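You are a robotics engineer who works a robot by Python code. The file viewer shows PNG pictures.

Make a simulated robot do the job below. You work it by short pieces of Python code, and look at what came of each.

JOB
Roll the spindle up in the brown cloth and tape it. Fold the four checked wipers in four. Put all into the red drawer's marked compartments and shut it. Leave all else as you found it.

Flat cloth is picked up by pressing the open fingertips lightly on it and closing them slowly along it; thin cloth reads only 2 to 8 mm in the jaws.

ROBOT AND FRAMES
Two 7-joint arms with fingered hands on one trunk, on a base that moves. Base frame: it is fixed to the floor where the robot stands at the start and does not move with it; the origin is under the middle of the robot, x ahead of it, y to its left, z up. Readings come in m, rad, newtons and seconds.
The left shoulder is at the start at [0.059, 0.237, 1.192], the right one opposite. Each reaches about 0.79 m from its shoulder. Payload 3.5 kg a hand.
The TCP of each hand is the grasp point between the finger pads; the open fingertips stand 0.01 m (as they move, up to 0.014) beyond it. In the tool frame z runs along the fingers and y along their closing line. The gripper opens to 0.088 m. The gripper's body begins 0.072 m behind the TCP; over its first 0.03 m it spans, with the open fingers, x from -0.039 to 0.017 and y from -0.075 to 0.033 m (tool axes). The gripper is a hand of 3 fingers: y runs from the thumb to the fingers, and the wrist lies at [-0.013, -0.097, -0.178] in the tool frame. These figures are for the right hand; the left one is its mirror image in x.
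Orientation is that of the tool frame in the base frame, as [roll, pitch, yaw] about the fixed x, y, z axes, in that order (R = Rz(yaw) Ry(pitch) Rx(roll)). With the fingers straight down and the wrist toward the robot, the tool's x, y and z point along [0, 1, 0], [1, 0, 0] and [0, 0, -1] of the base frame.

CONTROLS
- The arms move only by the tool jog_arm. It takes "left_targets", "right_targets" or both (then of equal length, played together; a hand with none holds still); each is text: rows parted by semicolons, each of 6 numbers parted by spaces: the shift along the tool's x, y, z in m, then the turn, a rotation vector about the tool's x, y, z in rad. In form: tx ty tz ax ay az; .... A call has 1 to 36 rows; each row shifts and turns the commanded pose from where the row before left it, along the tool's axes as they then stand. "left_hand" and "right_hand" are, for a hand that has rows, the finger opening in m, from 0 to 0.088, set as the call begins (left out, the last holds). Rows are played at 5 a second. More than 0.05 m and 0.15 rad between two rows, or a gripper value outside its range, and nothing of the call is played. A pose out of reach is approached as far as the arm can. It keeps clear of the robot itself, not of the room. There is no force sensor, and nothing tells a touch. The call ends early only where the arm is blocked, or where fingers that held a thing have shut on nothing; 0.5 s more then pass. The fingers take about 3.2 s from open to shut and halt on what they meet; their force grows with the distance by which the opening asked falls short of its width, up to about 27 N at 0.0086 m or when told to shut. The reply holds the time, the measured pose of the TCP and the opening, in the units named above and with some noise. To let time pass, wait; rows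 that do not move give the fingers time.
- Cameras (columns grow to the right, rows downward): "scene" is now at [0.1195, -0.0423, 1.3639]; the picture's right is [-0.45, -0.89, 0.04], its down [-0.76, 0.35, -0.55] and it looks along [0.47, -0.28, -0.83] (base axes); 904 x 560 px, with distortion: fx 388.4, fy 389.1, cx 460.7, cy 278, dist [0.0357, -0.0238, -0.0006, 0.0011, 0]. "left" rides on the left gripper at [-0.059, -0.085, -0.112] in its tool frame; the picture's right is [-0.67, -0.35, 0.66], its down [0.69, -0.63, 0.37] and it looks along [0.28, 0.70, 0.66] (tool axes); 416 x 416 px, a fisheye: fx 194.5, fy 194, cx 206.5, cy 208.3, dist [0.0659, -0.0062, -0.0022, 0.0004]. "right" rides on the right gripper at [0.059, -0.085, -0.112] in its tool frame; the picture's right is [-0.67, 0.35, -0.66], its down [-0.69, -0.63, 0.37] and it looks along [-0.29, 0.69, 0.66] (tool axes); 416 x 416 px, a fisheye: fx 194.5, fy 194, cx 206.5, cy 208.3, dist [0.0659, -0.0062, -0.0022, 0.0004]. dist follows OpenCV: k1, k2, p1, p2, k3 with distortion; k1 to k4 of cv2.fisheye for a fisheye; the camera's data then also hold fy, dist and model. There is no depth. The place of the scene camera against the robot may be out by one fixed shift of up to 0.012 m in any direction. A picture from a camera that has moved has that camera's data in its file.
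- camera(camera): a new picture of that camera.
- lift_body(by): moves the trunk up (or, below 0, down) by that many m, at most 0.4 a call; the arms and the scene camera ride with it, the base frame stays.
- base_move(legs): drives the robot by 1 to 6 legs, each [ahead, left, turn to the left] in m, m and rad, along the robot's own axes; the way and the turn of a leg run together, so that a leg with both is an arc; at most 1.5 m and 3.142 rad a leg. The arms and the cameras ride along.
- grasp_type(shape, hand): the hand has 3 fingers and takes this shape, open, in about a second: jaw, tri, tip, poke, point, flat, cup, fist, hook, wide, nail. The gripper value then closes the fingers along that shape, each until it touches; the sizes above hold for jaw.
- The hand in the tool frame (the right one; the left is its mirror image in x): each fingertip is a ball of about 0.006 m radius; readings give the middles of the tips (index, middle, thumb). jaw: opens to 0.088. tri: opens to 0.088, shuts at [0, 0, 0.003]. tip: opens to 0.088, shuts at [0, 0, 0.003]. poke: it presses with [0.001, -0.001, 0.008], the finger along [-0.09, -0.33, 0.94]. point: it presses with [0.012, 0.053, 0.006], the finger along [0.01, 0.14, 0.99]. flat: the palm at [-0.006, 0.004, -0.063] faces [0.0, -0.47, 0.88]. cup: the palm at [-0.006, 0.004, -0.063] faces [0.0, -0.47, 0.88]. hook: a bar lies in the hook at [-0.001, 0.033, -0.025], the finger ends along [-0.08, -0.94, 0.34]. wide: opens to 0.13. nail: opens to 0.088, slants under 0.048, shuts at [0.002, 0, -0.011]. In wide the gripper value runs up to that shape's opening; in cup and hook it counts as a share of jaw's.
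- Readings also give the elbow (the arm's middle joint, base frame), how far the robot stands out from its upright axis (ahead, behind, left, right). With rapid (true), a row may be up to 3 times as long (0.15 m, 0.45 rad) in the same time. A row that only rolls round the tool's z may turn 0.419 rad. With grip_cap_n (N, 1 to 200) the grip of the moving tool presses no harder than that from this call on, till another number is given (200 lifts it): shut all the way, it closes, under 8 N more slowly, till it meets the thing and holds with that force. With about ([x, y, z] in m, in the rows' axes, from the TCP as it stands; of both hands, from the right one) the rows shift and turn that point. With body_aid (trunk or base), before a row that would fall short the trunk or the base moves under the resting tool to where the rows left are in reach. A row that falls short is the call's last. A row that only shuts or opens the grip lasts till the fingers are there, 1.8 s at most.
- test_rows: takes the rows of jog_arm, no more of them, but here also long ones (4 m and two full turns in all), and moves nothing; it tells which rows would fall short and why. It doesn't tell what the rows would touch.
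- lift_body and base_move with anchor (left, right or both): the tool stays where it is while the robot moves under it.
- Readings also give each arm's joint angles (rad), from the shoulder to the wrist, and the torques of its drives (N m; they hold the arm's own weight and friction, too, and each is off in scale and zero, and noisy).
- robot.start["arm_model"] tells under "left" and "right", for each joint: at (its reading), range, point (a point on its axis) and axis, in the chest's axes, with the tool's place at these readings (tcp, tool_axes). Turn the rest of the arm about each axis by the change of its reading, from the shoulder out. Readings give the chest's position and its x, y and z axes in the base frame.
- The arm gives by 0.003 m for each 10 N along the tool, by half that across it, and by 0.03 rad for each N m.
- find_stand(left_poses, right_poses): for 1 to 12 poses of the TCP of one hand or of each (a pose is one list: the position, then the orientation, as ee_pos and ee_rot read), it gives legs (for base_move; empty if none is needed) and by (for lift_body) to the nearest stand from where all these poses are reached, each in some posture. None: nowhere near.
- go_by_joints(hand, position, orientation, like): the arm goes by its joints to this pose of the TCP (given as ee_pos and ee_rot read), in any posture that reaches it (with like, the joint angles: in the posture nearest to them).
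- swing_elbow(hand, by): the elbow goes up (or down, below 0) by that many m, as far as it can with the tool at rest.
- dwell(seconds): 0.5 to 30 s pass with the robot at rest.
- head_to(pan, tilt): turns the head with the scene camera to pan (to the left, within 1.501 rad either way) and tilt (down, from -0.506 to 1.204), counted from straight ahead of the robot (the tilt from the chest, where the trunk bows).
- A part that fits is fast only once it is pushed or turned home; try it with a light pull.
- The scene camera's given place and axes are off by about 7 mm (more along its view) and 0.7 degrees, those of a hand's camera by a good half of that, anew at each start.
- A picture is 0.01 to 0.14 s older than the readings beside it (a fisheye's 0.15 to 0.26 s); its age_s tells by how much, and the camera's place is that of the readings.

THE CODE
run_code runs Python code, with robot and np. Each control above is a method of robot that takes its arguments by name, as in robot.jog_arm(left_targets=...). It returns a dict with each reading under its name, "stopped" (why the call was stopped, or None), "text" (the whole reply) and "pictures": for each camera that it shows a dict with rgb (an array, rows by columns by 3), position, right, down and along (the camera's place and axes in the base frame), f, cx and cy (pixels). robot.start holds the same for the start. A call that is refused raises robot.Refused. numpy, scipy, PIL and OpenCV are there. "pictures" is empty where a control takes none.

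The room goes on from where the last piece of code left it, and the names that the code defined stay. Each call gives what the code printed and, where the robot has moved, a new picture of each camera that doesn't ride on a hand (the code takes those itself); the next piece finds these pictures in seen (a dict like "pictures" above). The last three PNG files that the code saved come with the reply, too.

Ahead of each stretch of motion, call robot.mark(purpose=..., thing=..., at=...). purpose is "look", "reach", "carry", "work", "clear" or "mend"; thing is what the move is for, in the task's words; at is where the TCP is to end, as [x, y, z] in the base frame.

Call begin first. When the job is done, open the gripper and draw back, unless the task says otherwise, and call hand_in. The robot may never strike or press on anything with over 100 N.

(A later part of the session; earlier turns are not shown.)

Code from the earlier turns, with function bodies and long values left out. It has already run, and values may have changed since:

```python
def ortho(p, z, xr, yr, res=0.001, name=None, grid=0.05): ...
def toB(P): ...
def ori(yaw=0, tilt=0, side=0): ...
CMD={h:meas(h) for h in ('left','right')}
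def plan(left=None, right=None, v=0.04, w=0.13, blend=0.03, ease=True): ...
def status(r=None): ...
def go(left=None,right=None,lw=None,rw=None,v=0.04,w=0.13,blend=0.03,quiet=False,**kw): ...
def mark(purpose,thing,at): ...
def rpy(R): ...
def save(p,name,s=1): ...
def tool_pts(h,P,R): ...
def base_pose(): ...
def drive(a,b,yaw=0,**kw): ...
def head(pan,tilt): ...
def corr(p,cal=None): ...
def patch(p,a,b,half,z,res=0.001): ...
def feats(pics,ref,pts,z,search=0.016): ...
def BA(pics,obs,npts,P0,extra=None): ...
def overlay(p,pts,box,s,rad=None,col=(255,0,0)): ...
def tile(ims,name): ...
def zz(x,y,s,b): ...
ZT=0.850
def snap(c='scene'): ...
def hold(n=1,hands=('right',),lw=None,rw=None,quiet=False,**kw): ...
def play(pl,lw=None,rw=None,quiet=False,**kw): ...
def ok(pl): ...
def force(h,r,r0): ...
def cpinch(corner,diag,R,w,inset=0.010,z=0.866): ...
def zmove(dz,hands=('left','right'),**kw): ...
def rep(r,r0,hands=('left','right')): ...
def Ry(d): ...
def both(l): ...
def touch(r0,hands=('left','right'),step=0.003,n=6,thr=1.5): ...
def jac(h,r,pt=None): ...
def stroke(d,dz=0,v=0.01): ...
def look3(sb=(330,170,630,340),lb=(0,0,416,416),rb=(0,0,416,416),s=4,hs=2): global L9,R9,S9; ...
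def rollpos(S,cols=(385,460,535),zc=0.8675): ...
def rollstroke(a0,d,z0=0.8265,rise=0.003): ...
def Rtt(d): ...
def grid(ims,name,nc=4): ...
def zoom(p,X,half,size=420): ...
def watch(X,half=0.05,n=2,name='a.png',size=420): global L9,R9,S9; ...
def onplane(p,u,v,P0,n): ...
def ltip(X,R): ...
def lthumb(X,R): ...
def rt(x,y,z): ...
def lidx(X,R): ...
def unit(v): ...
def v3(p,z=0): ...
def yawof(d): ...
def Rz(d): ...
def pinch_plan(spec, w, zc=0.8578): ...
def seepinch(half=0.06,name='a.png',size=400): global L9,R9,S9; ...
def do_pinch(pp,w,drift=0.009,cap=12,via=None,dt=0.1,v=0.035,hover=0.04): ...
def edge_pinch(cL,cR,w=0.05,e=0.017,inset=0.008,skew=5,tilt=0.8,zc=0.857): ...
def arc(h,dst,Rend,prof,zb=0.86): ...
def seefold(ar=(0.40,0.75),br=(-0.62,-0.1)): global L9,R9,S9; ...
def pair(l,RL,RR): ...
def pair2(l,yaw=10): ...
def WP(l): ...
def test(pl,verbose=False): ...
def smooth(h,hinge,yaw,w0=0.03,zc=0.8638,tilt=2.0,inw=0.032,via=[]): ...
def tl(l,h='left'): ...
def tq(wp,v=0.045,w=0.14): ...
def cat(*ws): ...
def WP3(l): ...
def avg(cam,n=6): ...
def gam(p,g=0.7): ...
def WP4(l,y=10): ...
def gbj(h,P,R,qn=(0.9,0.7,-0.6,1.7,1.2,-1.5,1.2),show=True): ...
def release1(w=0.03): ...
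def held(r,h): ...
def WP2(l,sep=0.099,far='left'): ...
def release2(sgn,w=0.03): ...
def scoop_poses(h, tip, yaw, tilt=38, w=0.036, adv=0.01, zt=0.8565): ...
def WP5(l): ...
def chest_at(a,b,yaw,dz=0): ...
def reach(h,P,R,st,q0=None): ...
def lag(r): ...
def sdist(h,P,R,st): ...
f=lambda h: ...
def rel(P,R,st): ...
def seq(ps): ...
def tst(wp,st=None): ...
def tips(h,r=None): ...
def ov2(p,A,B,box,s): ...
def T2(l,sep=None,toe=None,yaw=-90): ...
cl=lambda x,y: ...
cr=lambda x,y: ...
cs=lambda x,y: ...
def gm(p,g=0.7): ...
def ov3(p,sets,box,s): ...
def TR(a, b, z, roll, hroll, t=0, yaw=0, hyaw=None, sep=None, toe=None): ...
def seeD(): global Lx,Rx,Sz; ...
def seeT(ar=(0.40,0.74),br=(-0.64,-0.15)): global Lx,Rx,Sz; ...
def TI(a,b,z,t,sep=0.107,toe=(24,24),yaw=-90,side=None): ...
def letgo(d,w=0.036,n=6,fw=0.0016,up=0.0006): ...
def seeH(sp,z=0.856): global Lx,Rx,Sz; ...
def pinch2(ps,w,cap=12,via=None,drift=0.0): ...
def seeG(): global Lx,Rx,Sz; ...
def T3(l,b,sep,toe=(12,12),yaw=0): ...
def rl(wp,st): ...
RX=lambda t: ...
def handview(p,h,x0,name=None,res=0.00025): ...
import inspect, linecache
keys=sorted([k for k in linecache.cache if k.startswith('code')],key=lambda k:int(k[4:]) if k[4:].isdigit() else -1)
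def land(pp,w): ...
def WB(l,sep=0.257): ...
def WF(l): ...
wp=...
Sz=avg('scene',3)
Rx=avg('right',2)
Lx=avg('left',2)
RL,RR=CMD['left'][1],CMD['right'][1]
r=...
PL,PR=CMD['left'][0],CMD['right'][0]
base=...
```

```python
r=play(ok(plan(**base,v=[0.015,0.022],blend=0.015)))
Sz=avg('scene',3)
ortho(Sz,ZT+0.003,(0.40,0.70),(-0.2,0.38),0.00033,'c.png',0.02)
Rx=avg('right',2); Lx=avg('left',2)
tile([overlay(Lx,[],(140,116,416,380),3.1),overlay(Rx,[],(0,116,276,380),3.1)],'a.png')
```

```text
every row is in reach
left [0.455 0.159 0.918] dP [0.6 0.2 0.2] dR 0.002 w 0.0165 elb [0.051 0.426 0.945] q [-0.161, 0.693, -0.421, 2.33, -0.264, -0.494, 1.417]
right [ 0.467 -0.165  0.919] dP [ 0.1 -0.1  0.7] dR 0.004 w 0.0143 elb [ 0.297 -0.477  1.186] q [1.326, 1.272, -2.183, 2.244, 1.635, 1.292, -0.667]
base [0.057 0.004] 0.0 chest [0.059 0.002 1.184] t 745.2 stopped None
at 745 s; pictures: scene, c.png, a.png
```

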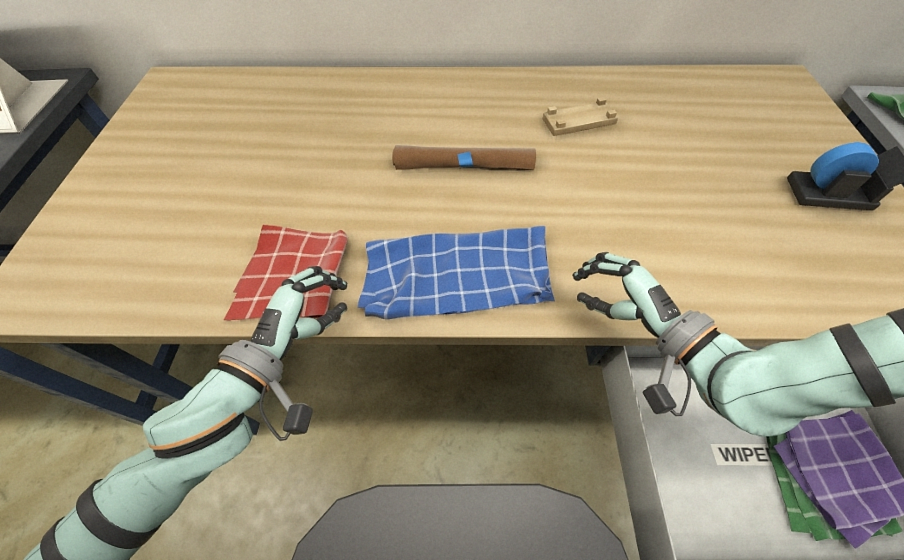

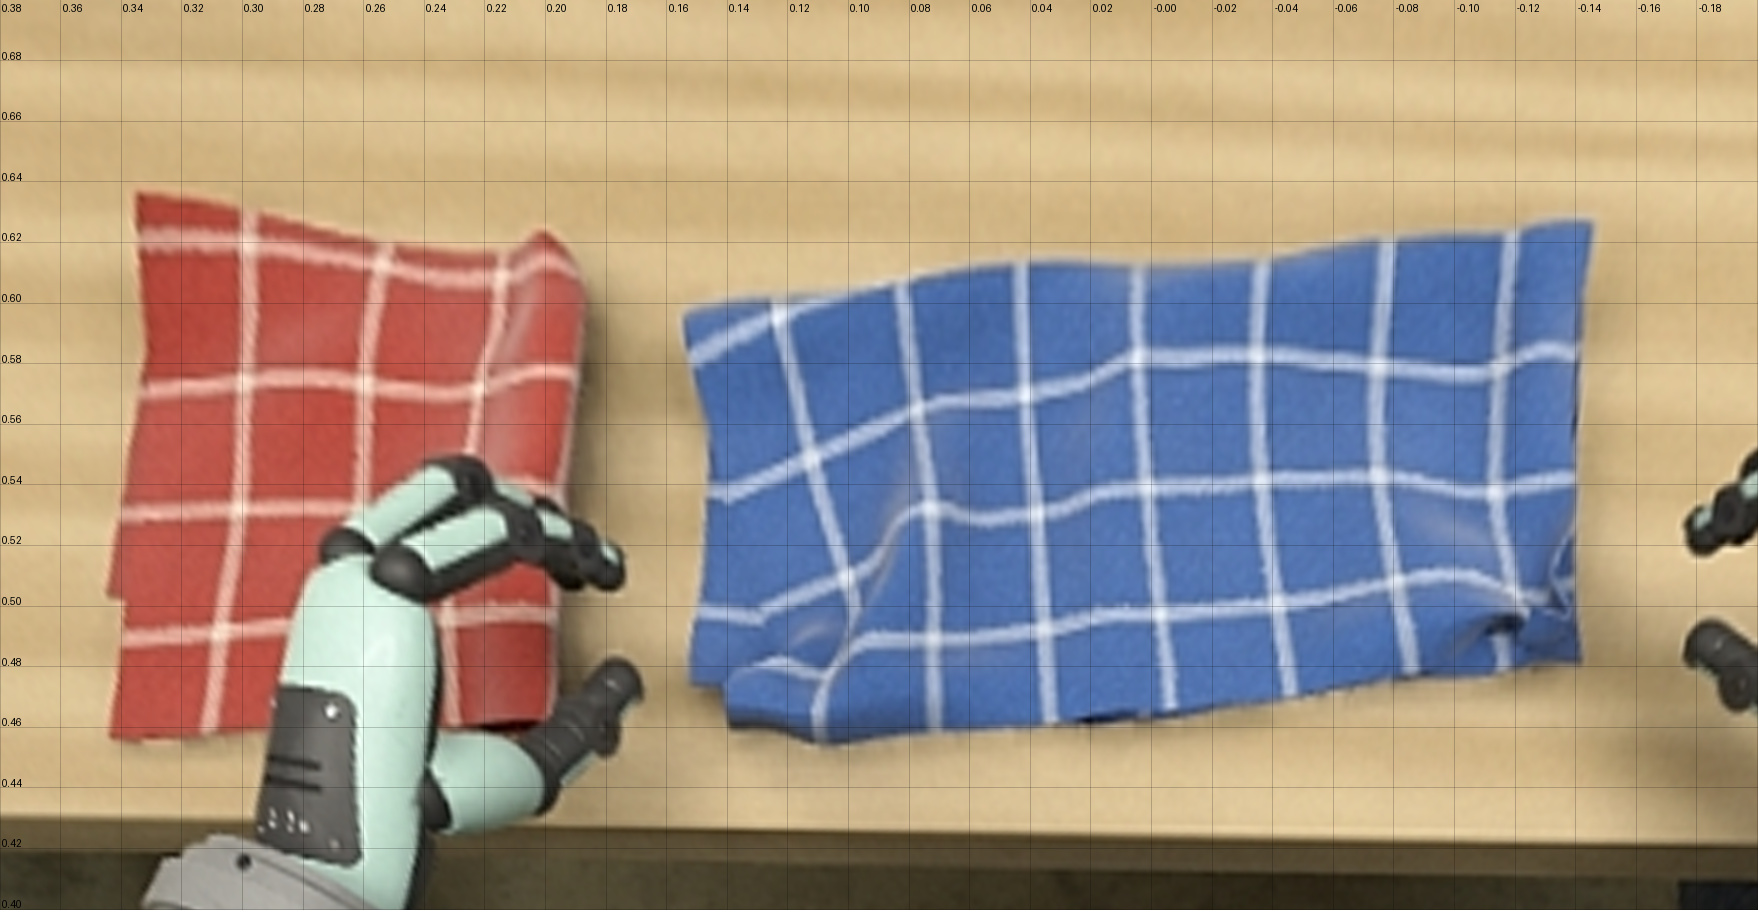

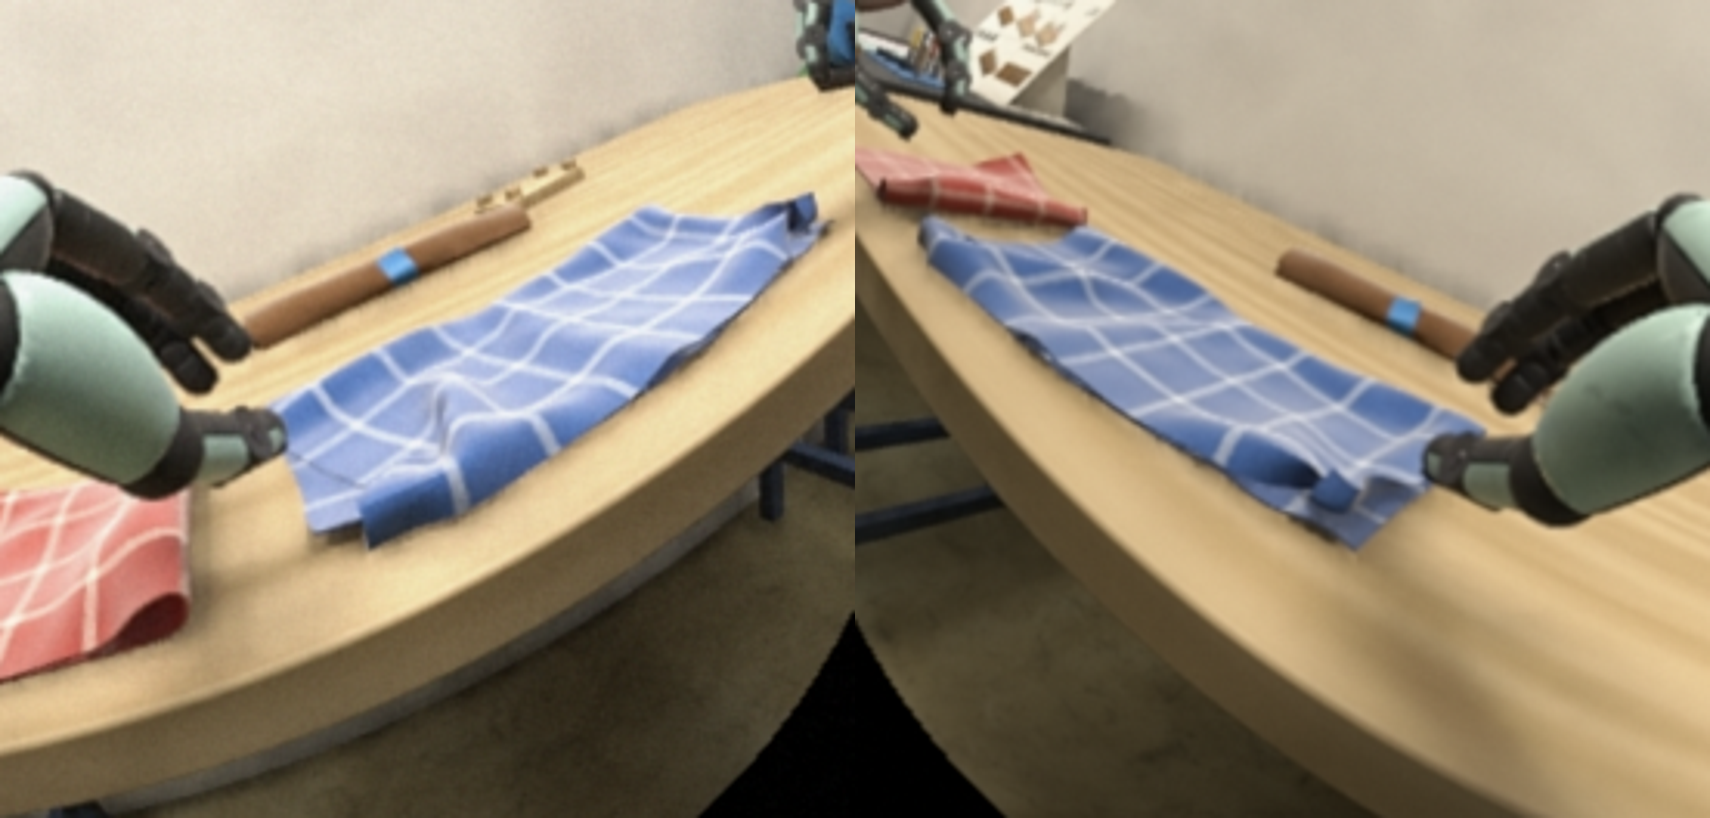

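```python
SIDE=10; TOE=(17,16)
def fold2path(st,via=None):
    h0=TI(0.54,0.02,0.95,0,sep=0.11,toe=TOE,yaw=-80)
    w=seq([h0,TI(0.542,0.003,0.90,1,sep=0.088,toe=TOE,yaw=-87),TI(0.542,0.003,0.859,1.2,sep=0.088,toe=TOE,yaw=-87),TI(0.542,0.003,1.02,0,sep=0.092,toe=TOE,yaw=-87)])
    return rl(w,st),w
for st in [(0.05,0.11,-38),(0.08,0.14,-45),(0.12,0.16,-52),(0.15,0.2,-60),(0.10,0.20,-45)]:
    w,w0=fold2path(st)
    print(st,w['left'][0][0].round(3),w['right'][0][0].round(3),tq(w),[round(float(sdist(h,*w0[h][2],st)),3) for h in w])
```

```text
(0.05, 0.11, -38) [0.535 0.276 0.95 ] [0.462 0.194 0.95 ] (15, 'OK') [0.47, 0.552]
(0.08, 0.14, -45) [0.499 0.29  0.95 ] [0.435 0.199 0.95 ] (15, 'OK') [0.432, 0.534]
(0.12, 0.16, -52) [0.452 0.297 0.95 ] [0.4  0.2  0.95] (15, 'OK') [0.385, 0.508]
(0.15, 0.2, -60) [0.427 0.304 0.95 ] [0.389 0.2   0.95 ] (15, 'OK') [0.357, 0.493]
(0.1, 0.2, -45) [0.527 0.233 0.95 ] [0.464 0.143 0.95 ] (15, 'OK') [0.444, 0.503]
at 745 s; pictures: scene
```

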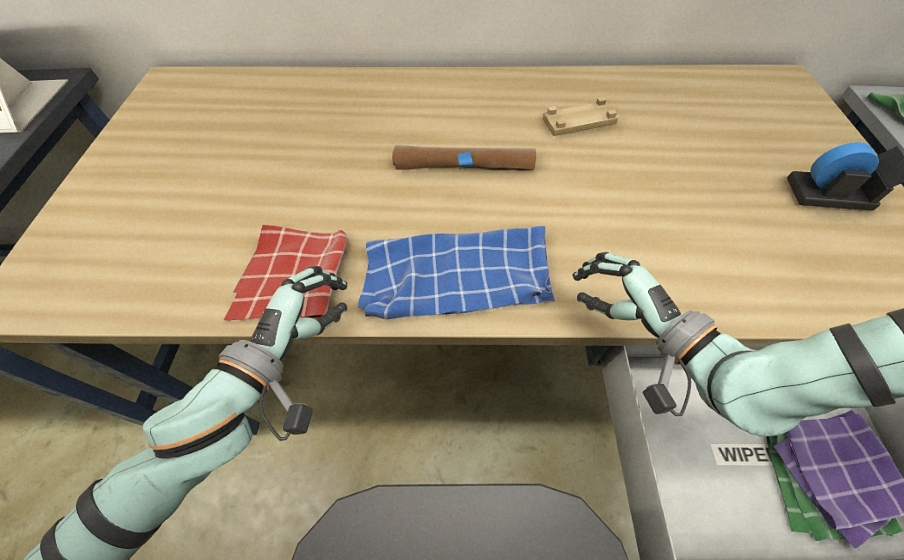

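```python
st=(0.10,0.17,-46)
w,w0=fold2path(st); print(tq(w))
mark('reach','blue checked wiper',[0.542,0.003,0.86])
r=play(ok(plan(**{h:w[h][:1] for h in w},v=0.045,w=0.14)),lw=0.045,rw=0.045)
assert min(toB(r[h+'_elbow'])[2] for h in ('left','right'))>0.95
drive(*st)
r=play(ok(plan(**{h:w0[h][1:2] for h in w},v=0.03)))
seeT((0.42,0.68),(-0.18,0.20))
```

```text
(15, 'OK')
every row is in reach
left [0.502 0.264 0.95 ] dP [ 1.3  1.5 -0.3] dR 0.004 w 0.0445 elb [0.288 0.452 1.329] q [2.108, 1.325, -2.552, 1.909, -0.192, 0.4, 1.773]
right [0.44  0.171 0.949] dP [ 0.5  0.3 -0.6] dR 0.004 w 0.0428 elb [ 0.386 -0.124  1.107] q [1.443, -0.026, -1.265, 1.599, 2.854, 2.388, -1.943]
base [0.057 0.004] 0.0 chest [0.06  0.005 1.185] t 748.6 stopped None
left [0.595 0.023 0.95 ] dP [0. 0. 0.] dR 0.000 w 0.0445 elb [0.585 0.309 1.329] q [2.107, 1.325, -2.55, 1.909, -0.19, 0.403, 1.773]
right [0.485 0.004 0.95 ] dP [0. 0. 0.] dR 0.000 w 0.0428 elb [ 0.234 -0.16   1.107] q [1.443, -0.024, -1.265, 1.6, 2.854, 2.389, -1.943]
base [0.1   0.168] -46.5 chest [0.102 0.164 1.185] t 751.3 stopped None
every row is in reach
left [0.586 0.005 0.9  ] dP [0.3 0.2 0. ] dR 0.006 w 0.0445 elb [0.603 0.29  1.279] q [1.805, 1.267, -2.29, 1.81, -0.298, 0.414, 1.731]
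right [0.498 0.001 0.9  ] dP [ 0.3  0.6 -0.3] dR 0.004 w 0.0428 elb [ 0.233 -0.133  1.078] q [1.349, -0.119, -1.316, 1.412, 2.787, 2.321, -1.859]
base [0.1   0.168] -46.5 chest [0.103 0.165 1.185] t 752.8 stopped None
at 753 s; pictures: scene, b.png, c.png
```

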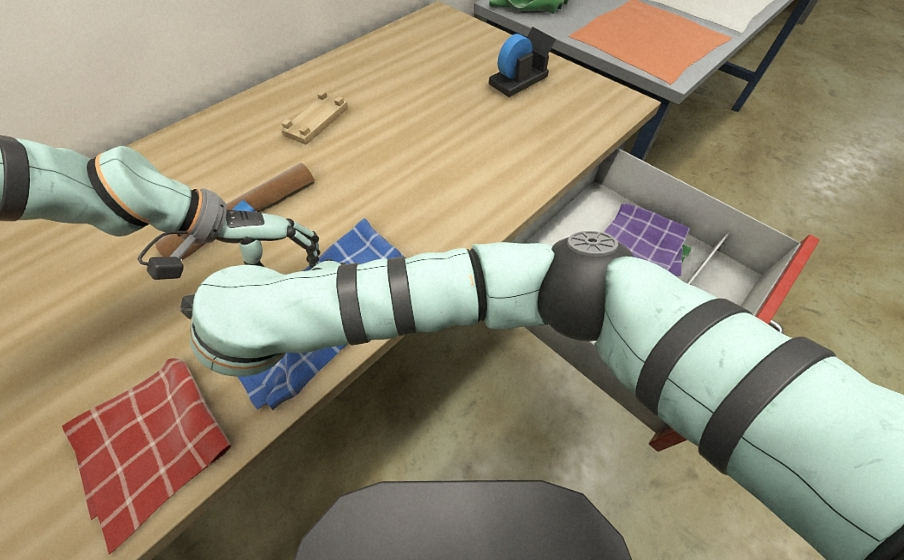

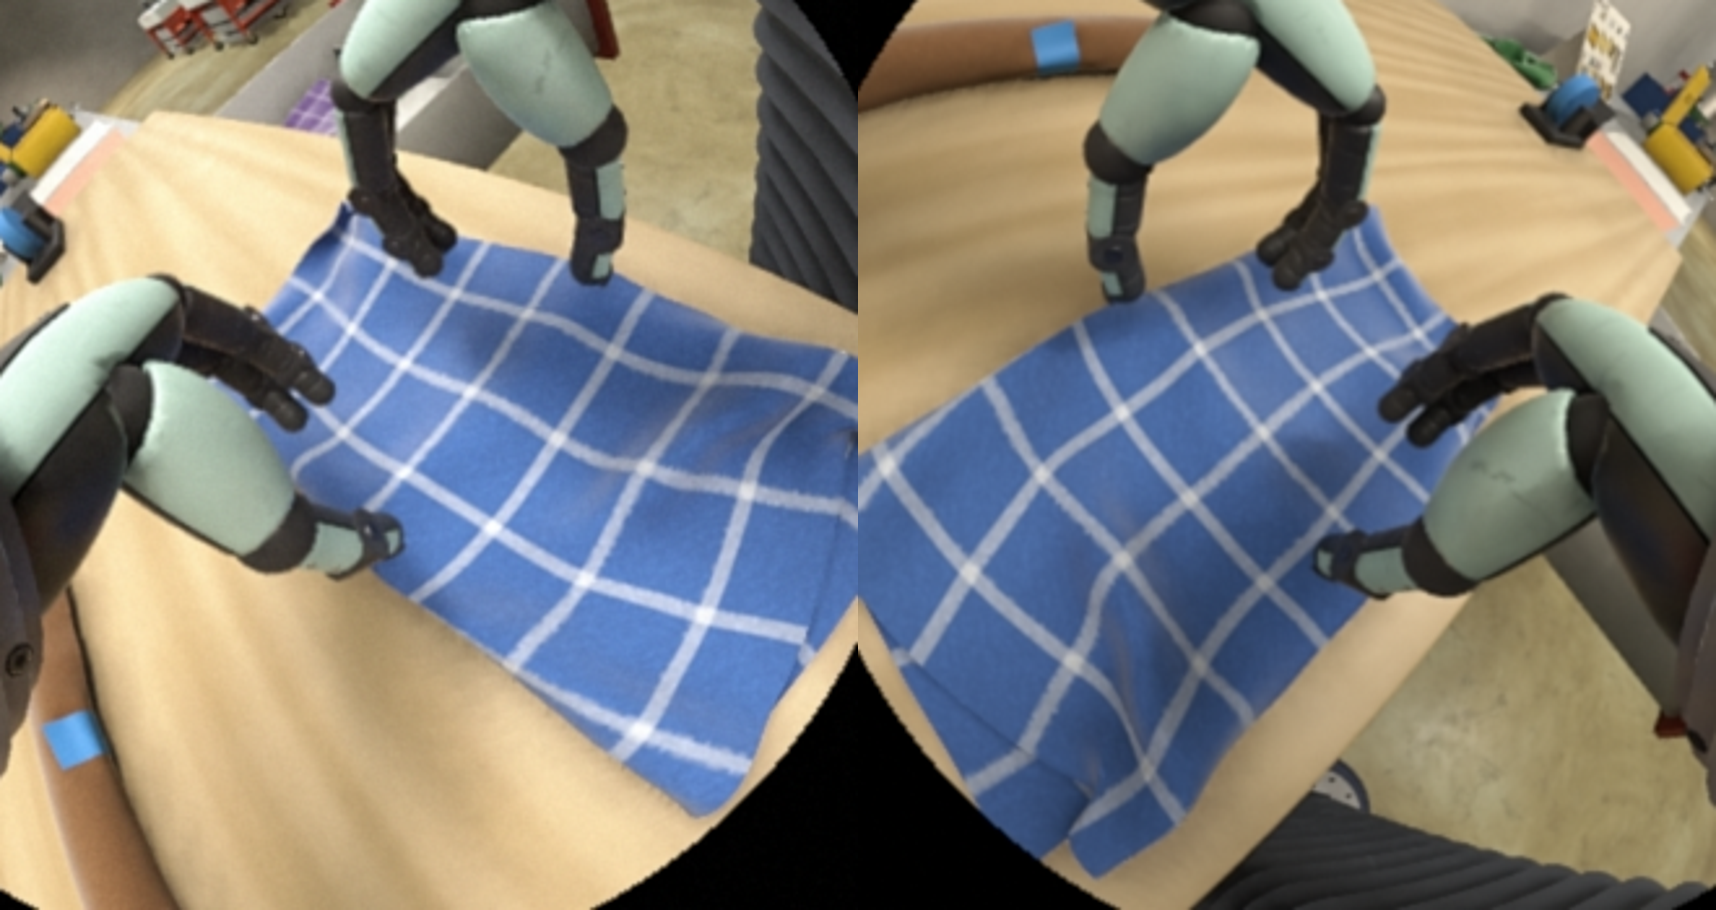

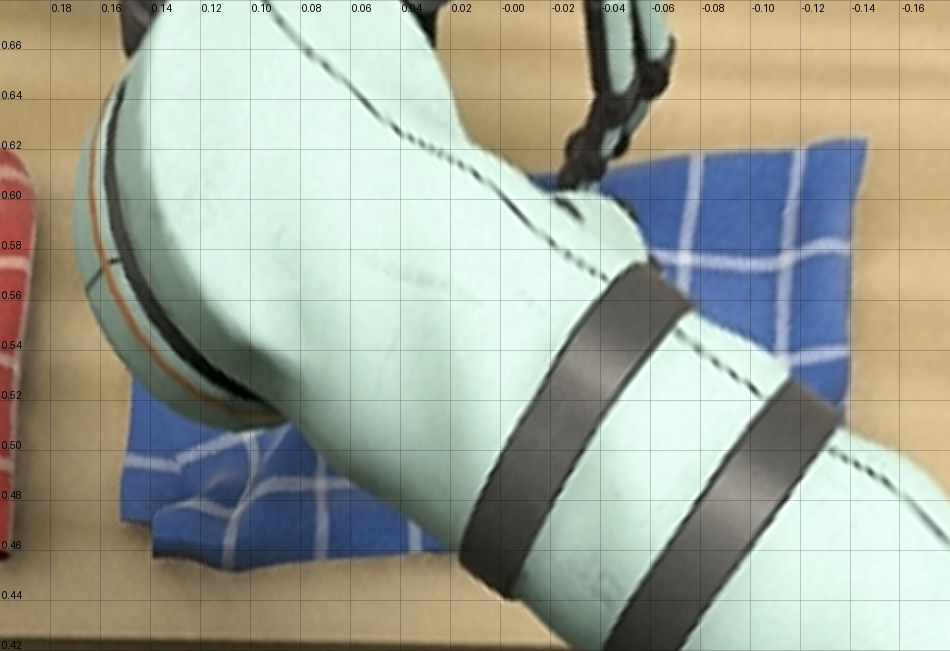

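```python
am=robot.start['arm_model']['right']
print({k:(v['range'] if isinstance(v,dict) and 'range' in v else None) for k,v in am.items()} if isinstance(am,dict) else [j.get('range') for j in am])
ps=TI(0.540,0.003,0.859,1.2,sep=0.086,toe=TOE,yaw=-87)
def land2(ps,w):
    o=[]
    for h,(P,R) in ps.items():
        s=1 if h=='right' else -1
        o+=[P+R@np.array(t) for t in ([s*0.005,w/2+0.006,0.002],[-s*0.009,w/2+0.006,0.002],[0,-w/2-0.006,0.002])]
    return o
tp=land2(ps,0.044); print(np.round(tp,4))
tile([ov2(Lx,[ps[h][0]-[0,0,0.003] for h in ps],tp,(170,130,380,340),4),ov2(Rx,[ps[h][0]-[0,0,0.003] for h in ps],tp,(36,130,246,340),4)],'b.png')
SEP=0.092
up=seq([ps,TI(0.540,0.003,0.90,0,sep=0.09,toe=TOE,yaw=-87),TI(0.535,0.0,1.02,0,sep=SEP,toe=TOE,yaw=-87)])
for STN in [(0.2,0.12,-85),(0.19,0.15,-75),(0.17,0.12,-65),(0.19,0.18,-85),(0.15,0.10,-55),(0.2,0.08,-70)]:
    lay=T2([(0.27,-0.26,1.02,0),(0.265,-0.275,0.85,0),(0.265,-0.31,0.82,0),(0.265,-0.38,0.77,0),(0.265,-0.425,0.72,2)])
    print(STN,tq(cat(up,rl(lay,STN))),[round(float(sdist(h,*lay[h][i],STN)),3) for h in lay for i in (1,4)])
```

```text
{'at': None, 'range': None, 'point': None, 'axis': None, 'slides': None, 'tcp': None, 'tool_axes': None}
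[[ 0.571 -0.021  0.858]
 [ 0.584 -0.024  0.856]
 [ 0.589  0.033  0.857]
 [ 0.511 -0.024  0.858]
 [ 0.498 -0.029  0.856]
 [ 0.488  0.027  0.857]]
(0.2, 0.12, -85) (18, 'left hand would fall short: row 9, 10, 12 (row 9: joint 5, 7 at its end (1 is at the shoulder); short by 0.036 | right hand would fall short: row 17 (row 17: joint 5, 7 at its end (1 is at the shoulder); short by 0.033 m an') [0.329, 0.52, 0.359, 0.535]
(0.19, 0.15, -75) (19, 'right hand would fall short: row 18 (row 18: joint 5, 7 at its end (1 is at the shoulder); short by 0.033 m an') [0.391, 0.58, 0.351, 0.527]
(0.17, 0.12, -65) (19, 'right hand would fall short: row 11 (row 11: joint 4, 6 at its end (1 is at the shoulder); short by 0.01 m and') [0.399, 0.589, 0.307, 0.479]
(0.19, 0.18, -85) (18, 'left hand would fall short: row 9, 10 (row 9: joint 5, 7 at its end (1 is at the shoulder); short by 0.022 m a | right hand would fall short: row 15, 16, 17 (row 15: joint 5, 7 at its end (1 is at the shoulder); short by 0.') [0.379, 0.568, 0.41, 0.585]
(0.15, 0.1, -55) (20, 'left hand would fall short: row 20 (row 20: the arm is stretched; short by 0.016 m and 0.0 rad; the last pose  | right hand would fall short: row 10, 11, 12 (row 10: joint 4, 6 at its end (1 is at the shoulder); short by 0.') [0.418, 0.606, 0.274, 0.442]
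(0.2, 0.08, -70) (19, 'right hand would fall short: row 10, 11 (row 10: joint 4, 6 at its end (1 is at the shoulder); short by 0.027 ') [0.349, 0.54, 0.282, 0.457]
at 753 s; pictures: scene, b.png
```

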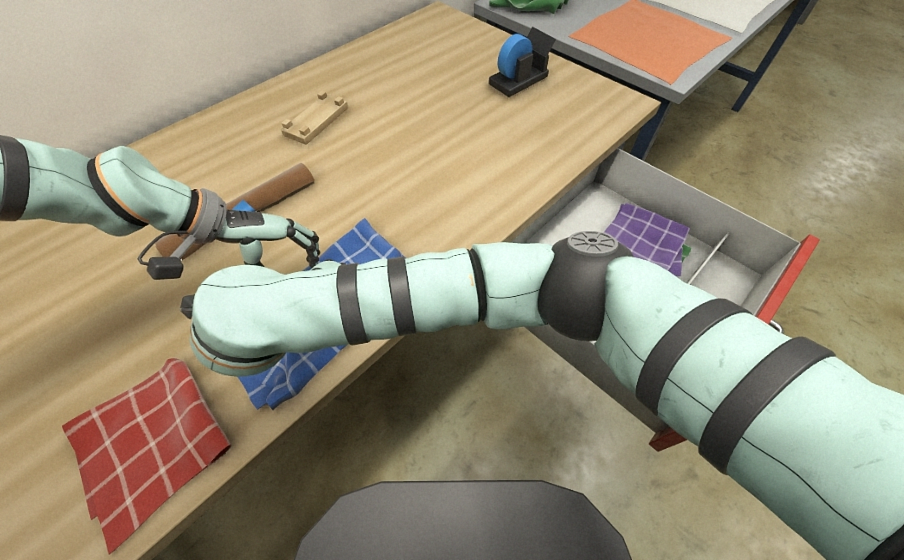

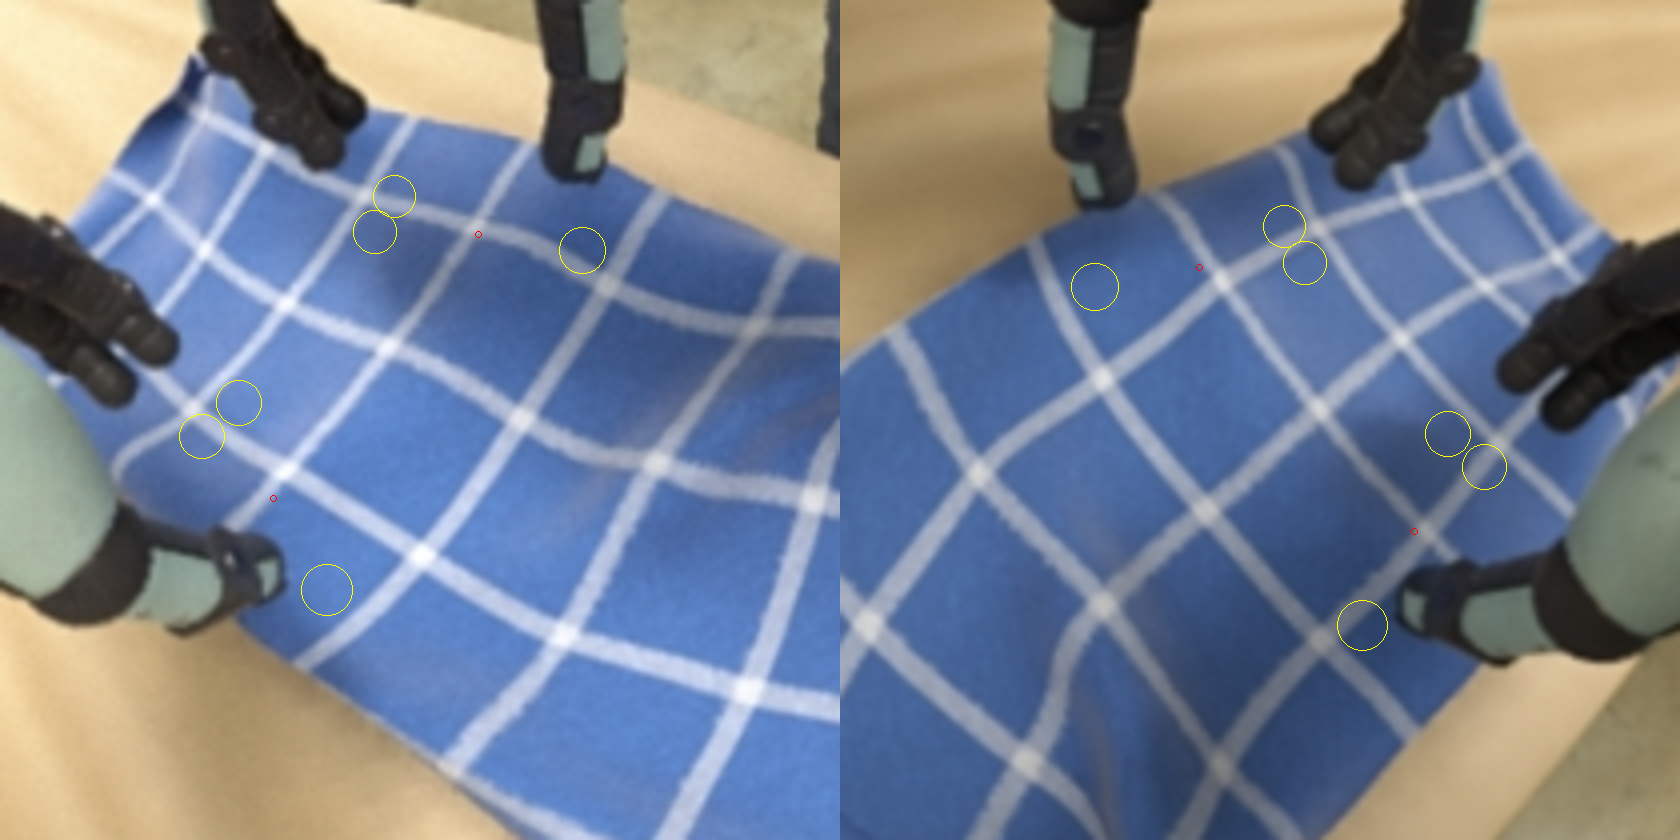

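```python
print(np.round(am['range'],2).tolist()); print(np.round(robot.start['arm_model']['left']['range'],2).tolist())
res=[]
for STN in [(0.2,0.12,-75),(0.2,0.14,-70),(0.19,0.13,-72),(0.2,0.10,-78),(0.2,0.16,-70),(0.2,0.12,-80)]:
  for t_end in (2,-6,10):
    lay=T2([(0.28,-0.27,1.0,0),(0.275,-0.275,0.85,0),(0.275,-0.31,0.82,0),(0.275,-0.38,0.77,t_end/2),(0.275,-0.425,0.72,t_end)])
    print(STN,t_end,tq(cat(up,rl(lay,STN))))
```

```text
[[-1.15, 2.97], [-0.4, 2.57], [-2.57, 2.57], [0.03, 2.51], [-2.86, 2.86], [-2.86, 2.86], [-3.0, 3.0]]
[[-1.15, 2.97], [-0.4, 2.57], [-2.57, 2.57], [0.03, 2.51], [-2.86, 2.86], [-2.86, 2.86], [-3.0, 3.0]]
(0.2, 0.12, -75) 2 (18, 'OK')
(0.2, 0.12, -75) -6 (18, 'right hand would fall short: row 17, 18 (row 17: joint 5, 7 at its end (1 is at the shoulder); short by 0.033 ')
(0.2, 0.12, -75) 10 (18, 'OK')
(0.2, 0.14, -70) 2 (19, 'right hand would fall short: row 19 (row 19: joint 5, 7 at its end (1 is at the shoulder); short by 0.023 m an')
(0.2, 0.14, -70) -6 (19, 'left hand would fall short: row 19 (row 19: the arm is stretched; short by 0.014 m and 0.017 rad; the last pos | right hand would fall short: row 18, 19 (row 18: joint 5, 7 at its end (1 is at the shoulder); short by 0.044 ')
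(0.2, 0.14, -70) 10 (19, 'OK')
(0.19, 0.13, -72) 2 (18, 'OK')
(0.19, 0.13, -72) -6 (18, 'right hand would fall short: row 17, 18 (row 17: joint 5, 7 at its end (1 is at the shoulder); short by 0.023 ')
(0.19, 0.13, -72) 10 (18, 'OK')
(0.2, 0.1, -78) 2 (17, 'left hand would fall short: row 8, 9, 10, 12 (row 8: joint 5, 7 at its end (1 is at the shoulder); short by 0.')
(0.2, 0.1, -78) -6 (17, 'left hand would fall short: row 8, 9, 10, 12 (row 8: joint 5, 7 at its end (1 is at the shoulder); short by 0. | right hand would fall short: row 16, 17 (row 16: joint 5, 7 at its end (1 is at the shoulder); short by 0.013 ')
(0.2, 0.1, -78) 10 (17, 'left hand would fall short: row 8, 9, 10, 12 (row 8: joint 5, 7 at its end (1 is at the shoulder); short by 0.')
(0.2, 0.16, -70) 2 (19, 'left hand would fall short: row 19 (row 19: the arm is stretched; short by 0.016 m and 0.0 rad; the last pose  | right hand would fall short: row 18 (row 18: joint 5, 7 at its end (1 is at the shoulder); short by 0.034 m an')
(0.2, 0.16, -70) -6 (19, 'left hand would fall short: row 18, 19 (row 18: the arm is stretched; short by 0.009 m and 0.0 rad; the last p | right hand would fall short: row 17, 18, 19 (row 17: joint 5, 7 at its end (1 is at the shoulder); short by 0.')
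(0.2, 0.16, -70) 10 (19, 'left hand would fall short: row 19 (row 19: the arm is stretched; short by 0.003 m and 0.0 rad; the last pose ')
(0.2, 0.12, -80) 2 (17, 'left hand would fall short: row 8, 9, 10 (row 8: joint 5, 7 at its end (1 is at the shoulder); short by 0.006  | right hand would fall short: row 17 (row 17: joint 5, 7 at its end (1 is at the shoulder); short by 0.012 m an')
(0.2, 0.12, -80) -6 (17, 'left hand would fall short: row 8, 9, 10 (row 8: joint 5, 7 at its end (1 is at the shoulder); short by 0.006  | right hand would fall short: row 16, 17 (row 16: joint 5, 7 at its end (1 is at the shoulder); short by 0.035 ')
(0.2, 0.12, -80) 10 (17, 'left hand would fall short: row 8, 9, 10 (row 8: joint 5, 7 at its end (1 is at the shoulder); short by 0.006 ')
at 753 s; pictures: scene
```

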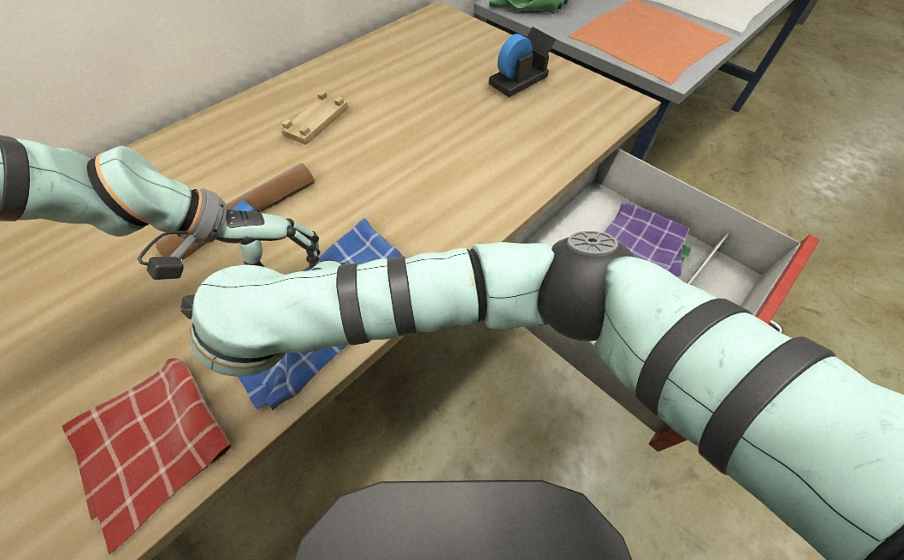

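```python
for STN in [(0.195,0.125,-74),(0.19,0.12,-74),(0.2,0.12,-75)]:
    lay=T2([(0.275,-0.27,1.0,0),(0.266,-0.275,0.85,0),(0.265,-0.31,0.82,1),(0.265,-0.38,0.77,3),(0.265,-0.425,0.72,6)])
    print(STN,tq(cat(up,rl(lay,STN))))
ps=TI(0.540,0.0025,0.859,1.2,sep=0.086,toe=TOE,yaw=-87)
mark('reach','blue checked wiper',[0.54,0.0025,0.859])
r=pinch2(ps,0.044)
mark('work','blue checked wiper',[0.54,0.0025,0.90])
r=play(ok(plan(**seq([TI(0.540,0.0025,0.90,0,sep=0.089,toe=TOE,yaw=-87)]),v=0.013))); print([round(held(r,h),4) for h in ('left','right')])
Lx=avg('left',2); Rx=avg('right',2)
tile([overlay(gm(Lx,.85),[],(130,100,416,400),3),overlay(gm(Rx,.85),[],(0,100,286,400),3)],'b.png')
```

```text
(0.195, 0.125, -74) (18, 'OK')
(0.19, 0.12, -74) (18, 'OK')
(0.2, 0.12, -75) (18, 'OK')
every row is in reach
left cmd 0.8590 meas 0.8614 F [-0.3 -1.6  2.6] dt [-1.77  0.55 -1.34  0.05 -0.16 -0.08 -0.05] [0.003 0.003 0.002]
right cmd 0.8590 meas 0.8619 F [ 0.4 -0.9  6.6] dt [-1.91 -0.89 -1.42 -0.97  0.87  0.4  -0.09] [0.003 0.002 0.003]
left cmd 0.8590 meas 0.8612 F [-2.5 -0.3  3.4] dt [-1.36  0.9  -1.19 -1.   -0.24 -0.55 -0.17] [0.003 0.002 0.001]
right cmd 0.8590 meas 0.8616 F [ 2.5 -0.4  5.9] dt [-2.28 -0.36 -1.77 -0.74  1.    0.69 -0.14] [0.003 0.002 0.002]
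left [[-0.0069, 0.0025, 0.0033], [0.0097, 0.0105, 0.0019], [0.0012, -0.0062, 0.0013]]
right [[0.0038, 0.0007, 0.0031], [-0.0092, 0.0106, 0.0018], [-0.0001, -0.0095, 0.0018]]
every row is in reach
left [0.584 0.005 0.901] dP [-0.8  0.4  0.9] dR 0.006 w 0.0003 elb [0.602 0.285 1.283] q [1.833, 1.251, -2.32, 1.817, -0.295, 0.407, 1.751]
right [0.496 0.001 0.9  ] dP [0.5 0.3 0.4] dR 0.008 w 0.0028 elb [ 0.231 -0.137  1.074] q [1.333, -0.106, -1.302, 1.435, 2.77, 2.332, -1.871]
base [0.1   0.168] -46.5 chest [0.103 0.165 1.185] t 761.4 stopped None
[np.float64(0.0128), np.float64(0.0134)]
at 761 s; pictures: scene, b.png
```

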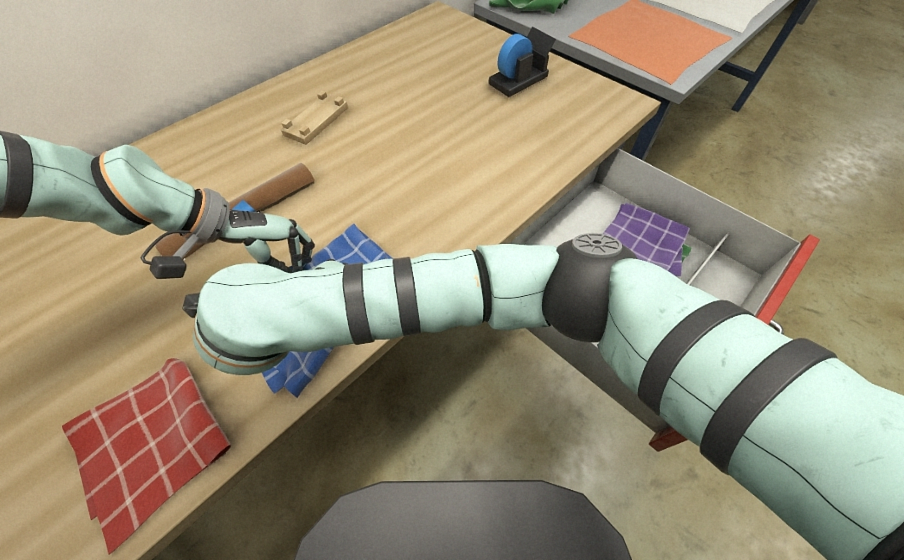

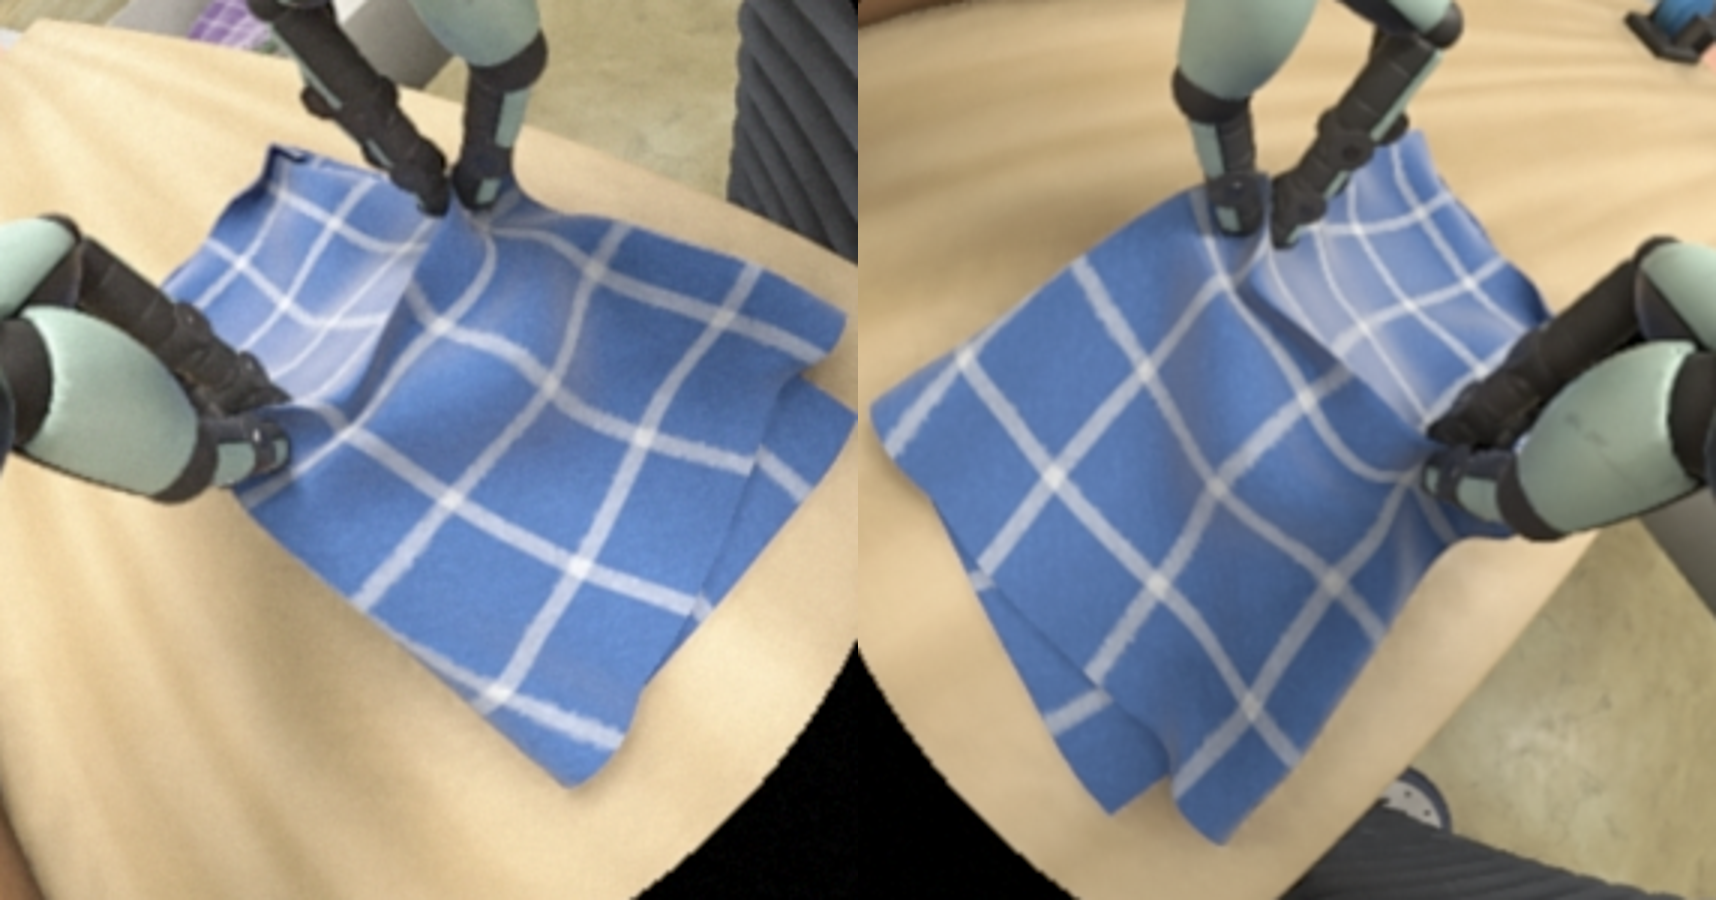

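```python
STN=(0.195,0.122,-74.5); SEP=0.091
mark('work','blue checked wiper',[0.53,-0.02,1.01])
w=cat(T2([(0.540,0.002,0.985,0)],yaw=-87),T2([(0.53,-0.012,1.012,0)],yaw=-82))
lay=T2([(0.275,-0.27,1.01,0),(0.266,-0.275,0.85,0),(0.265,-0.31,0.82,1),(0.265,-0.38,0.77,3),(0.265,-0.425,0.72,6)])
rr=rl(lay,STN); print(rr['left'][0][0],rr['right'][0][0],tq(cat(w,rr)))
r=play(ok(plan(**w,v=0.025,blend=0.02))); print([round(held(r,h),4) for h in ('left','right')])
seeG()
```

```text
[ 0.395 -0.119  1.01 ] [ 0.315 -0.162  1.01 ] (17, 'OK')
every row is in reach
left [ 0.575 -0.005  1.012] dP [-0.5  0.8  0.4] dR 0.002 w 0.0 elb [0.577 0.324 1.34 ] q [2.182, 1.386, -2.372, 1.951, -0.656, 0.538, 2.253]
right [ 0.485 -0.018  1.012] dP [0.1 0.  0.4] dR 0.005 w 0.0028 elb [ 0.237 -0.178  1.148] q [1.564, 0.056, -1.162, 1.653, 2.88, 2.529, -2.058]
base [0.1   0.168] -46.5 chest [0.103 0.164 1.183] t 763.0 stopped None
[np.float64(0.0128), np.float64(0.0134)]
at 764 s; pictures: scene, b.png, a.png
```

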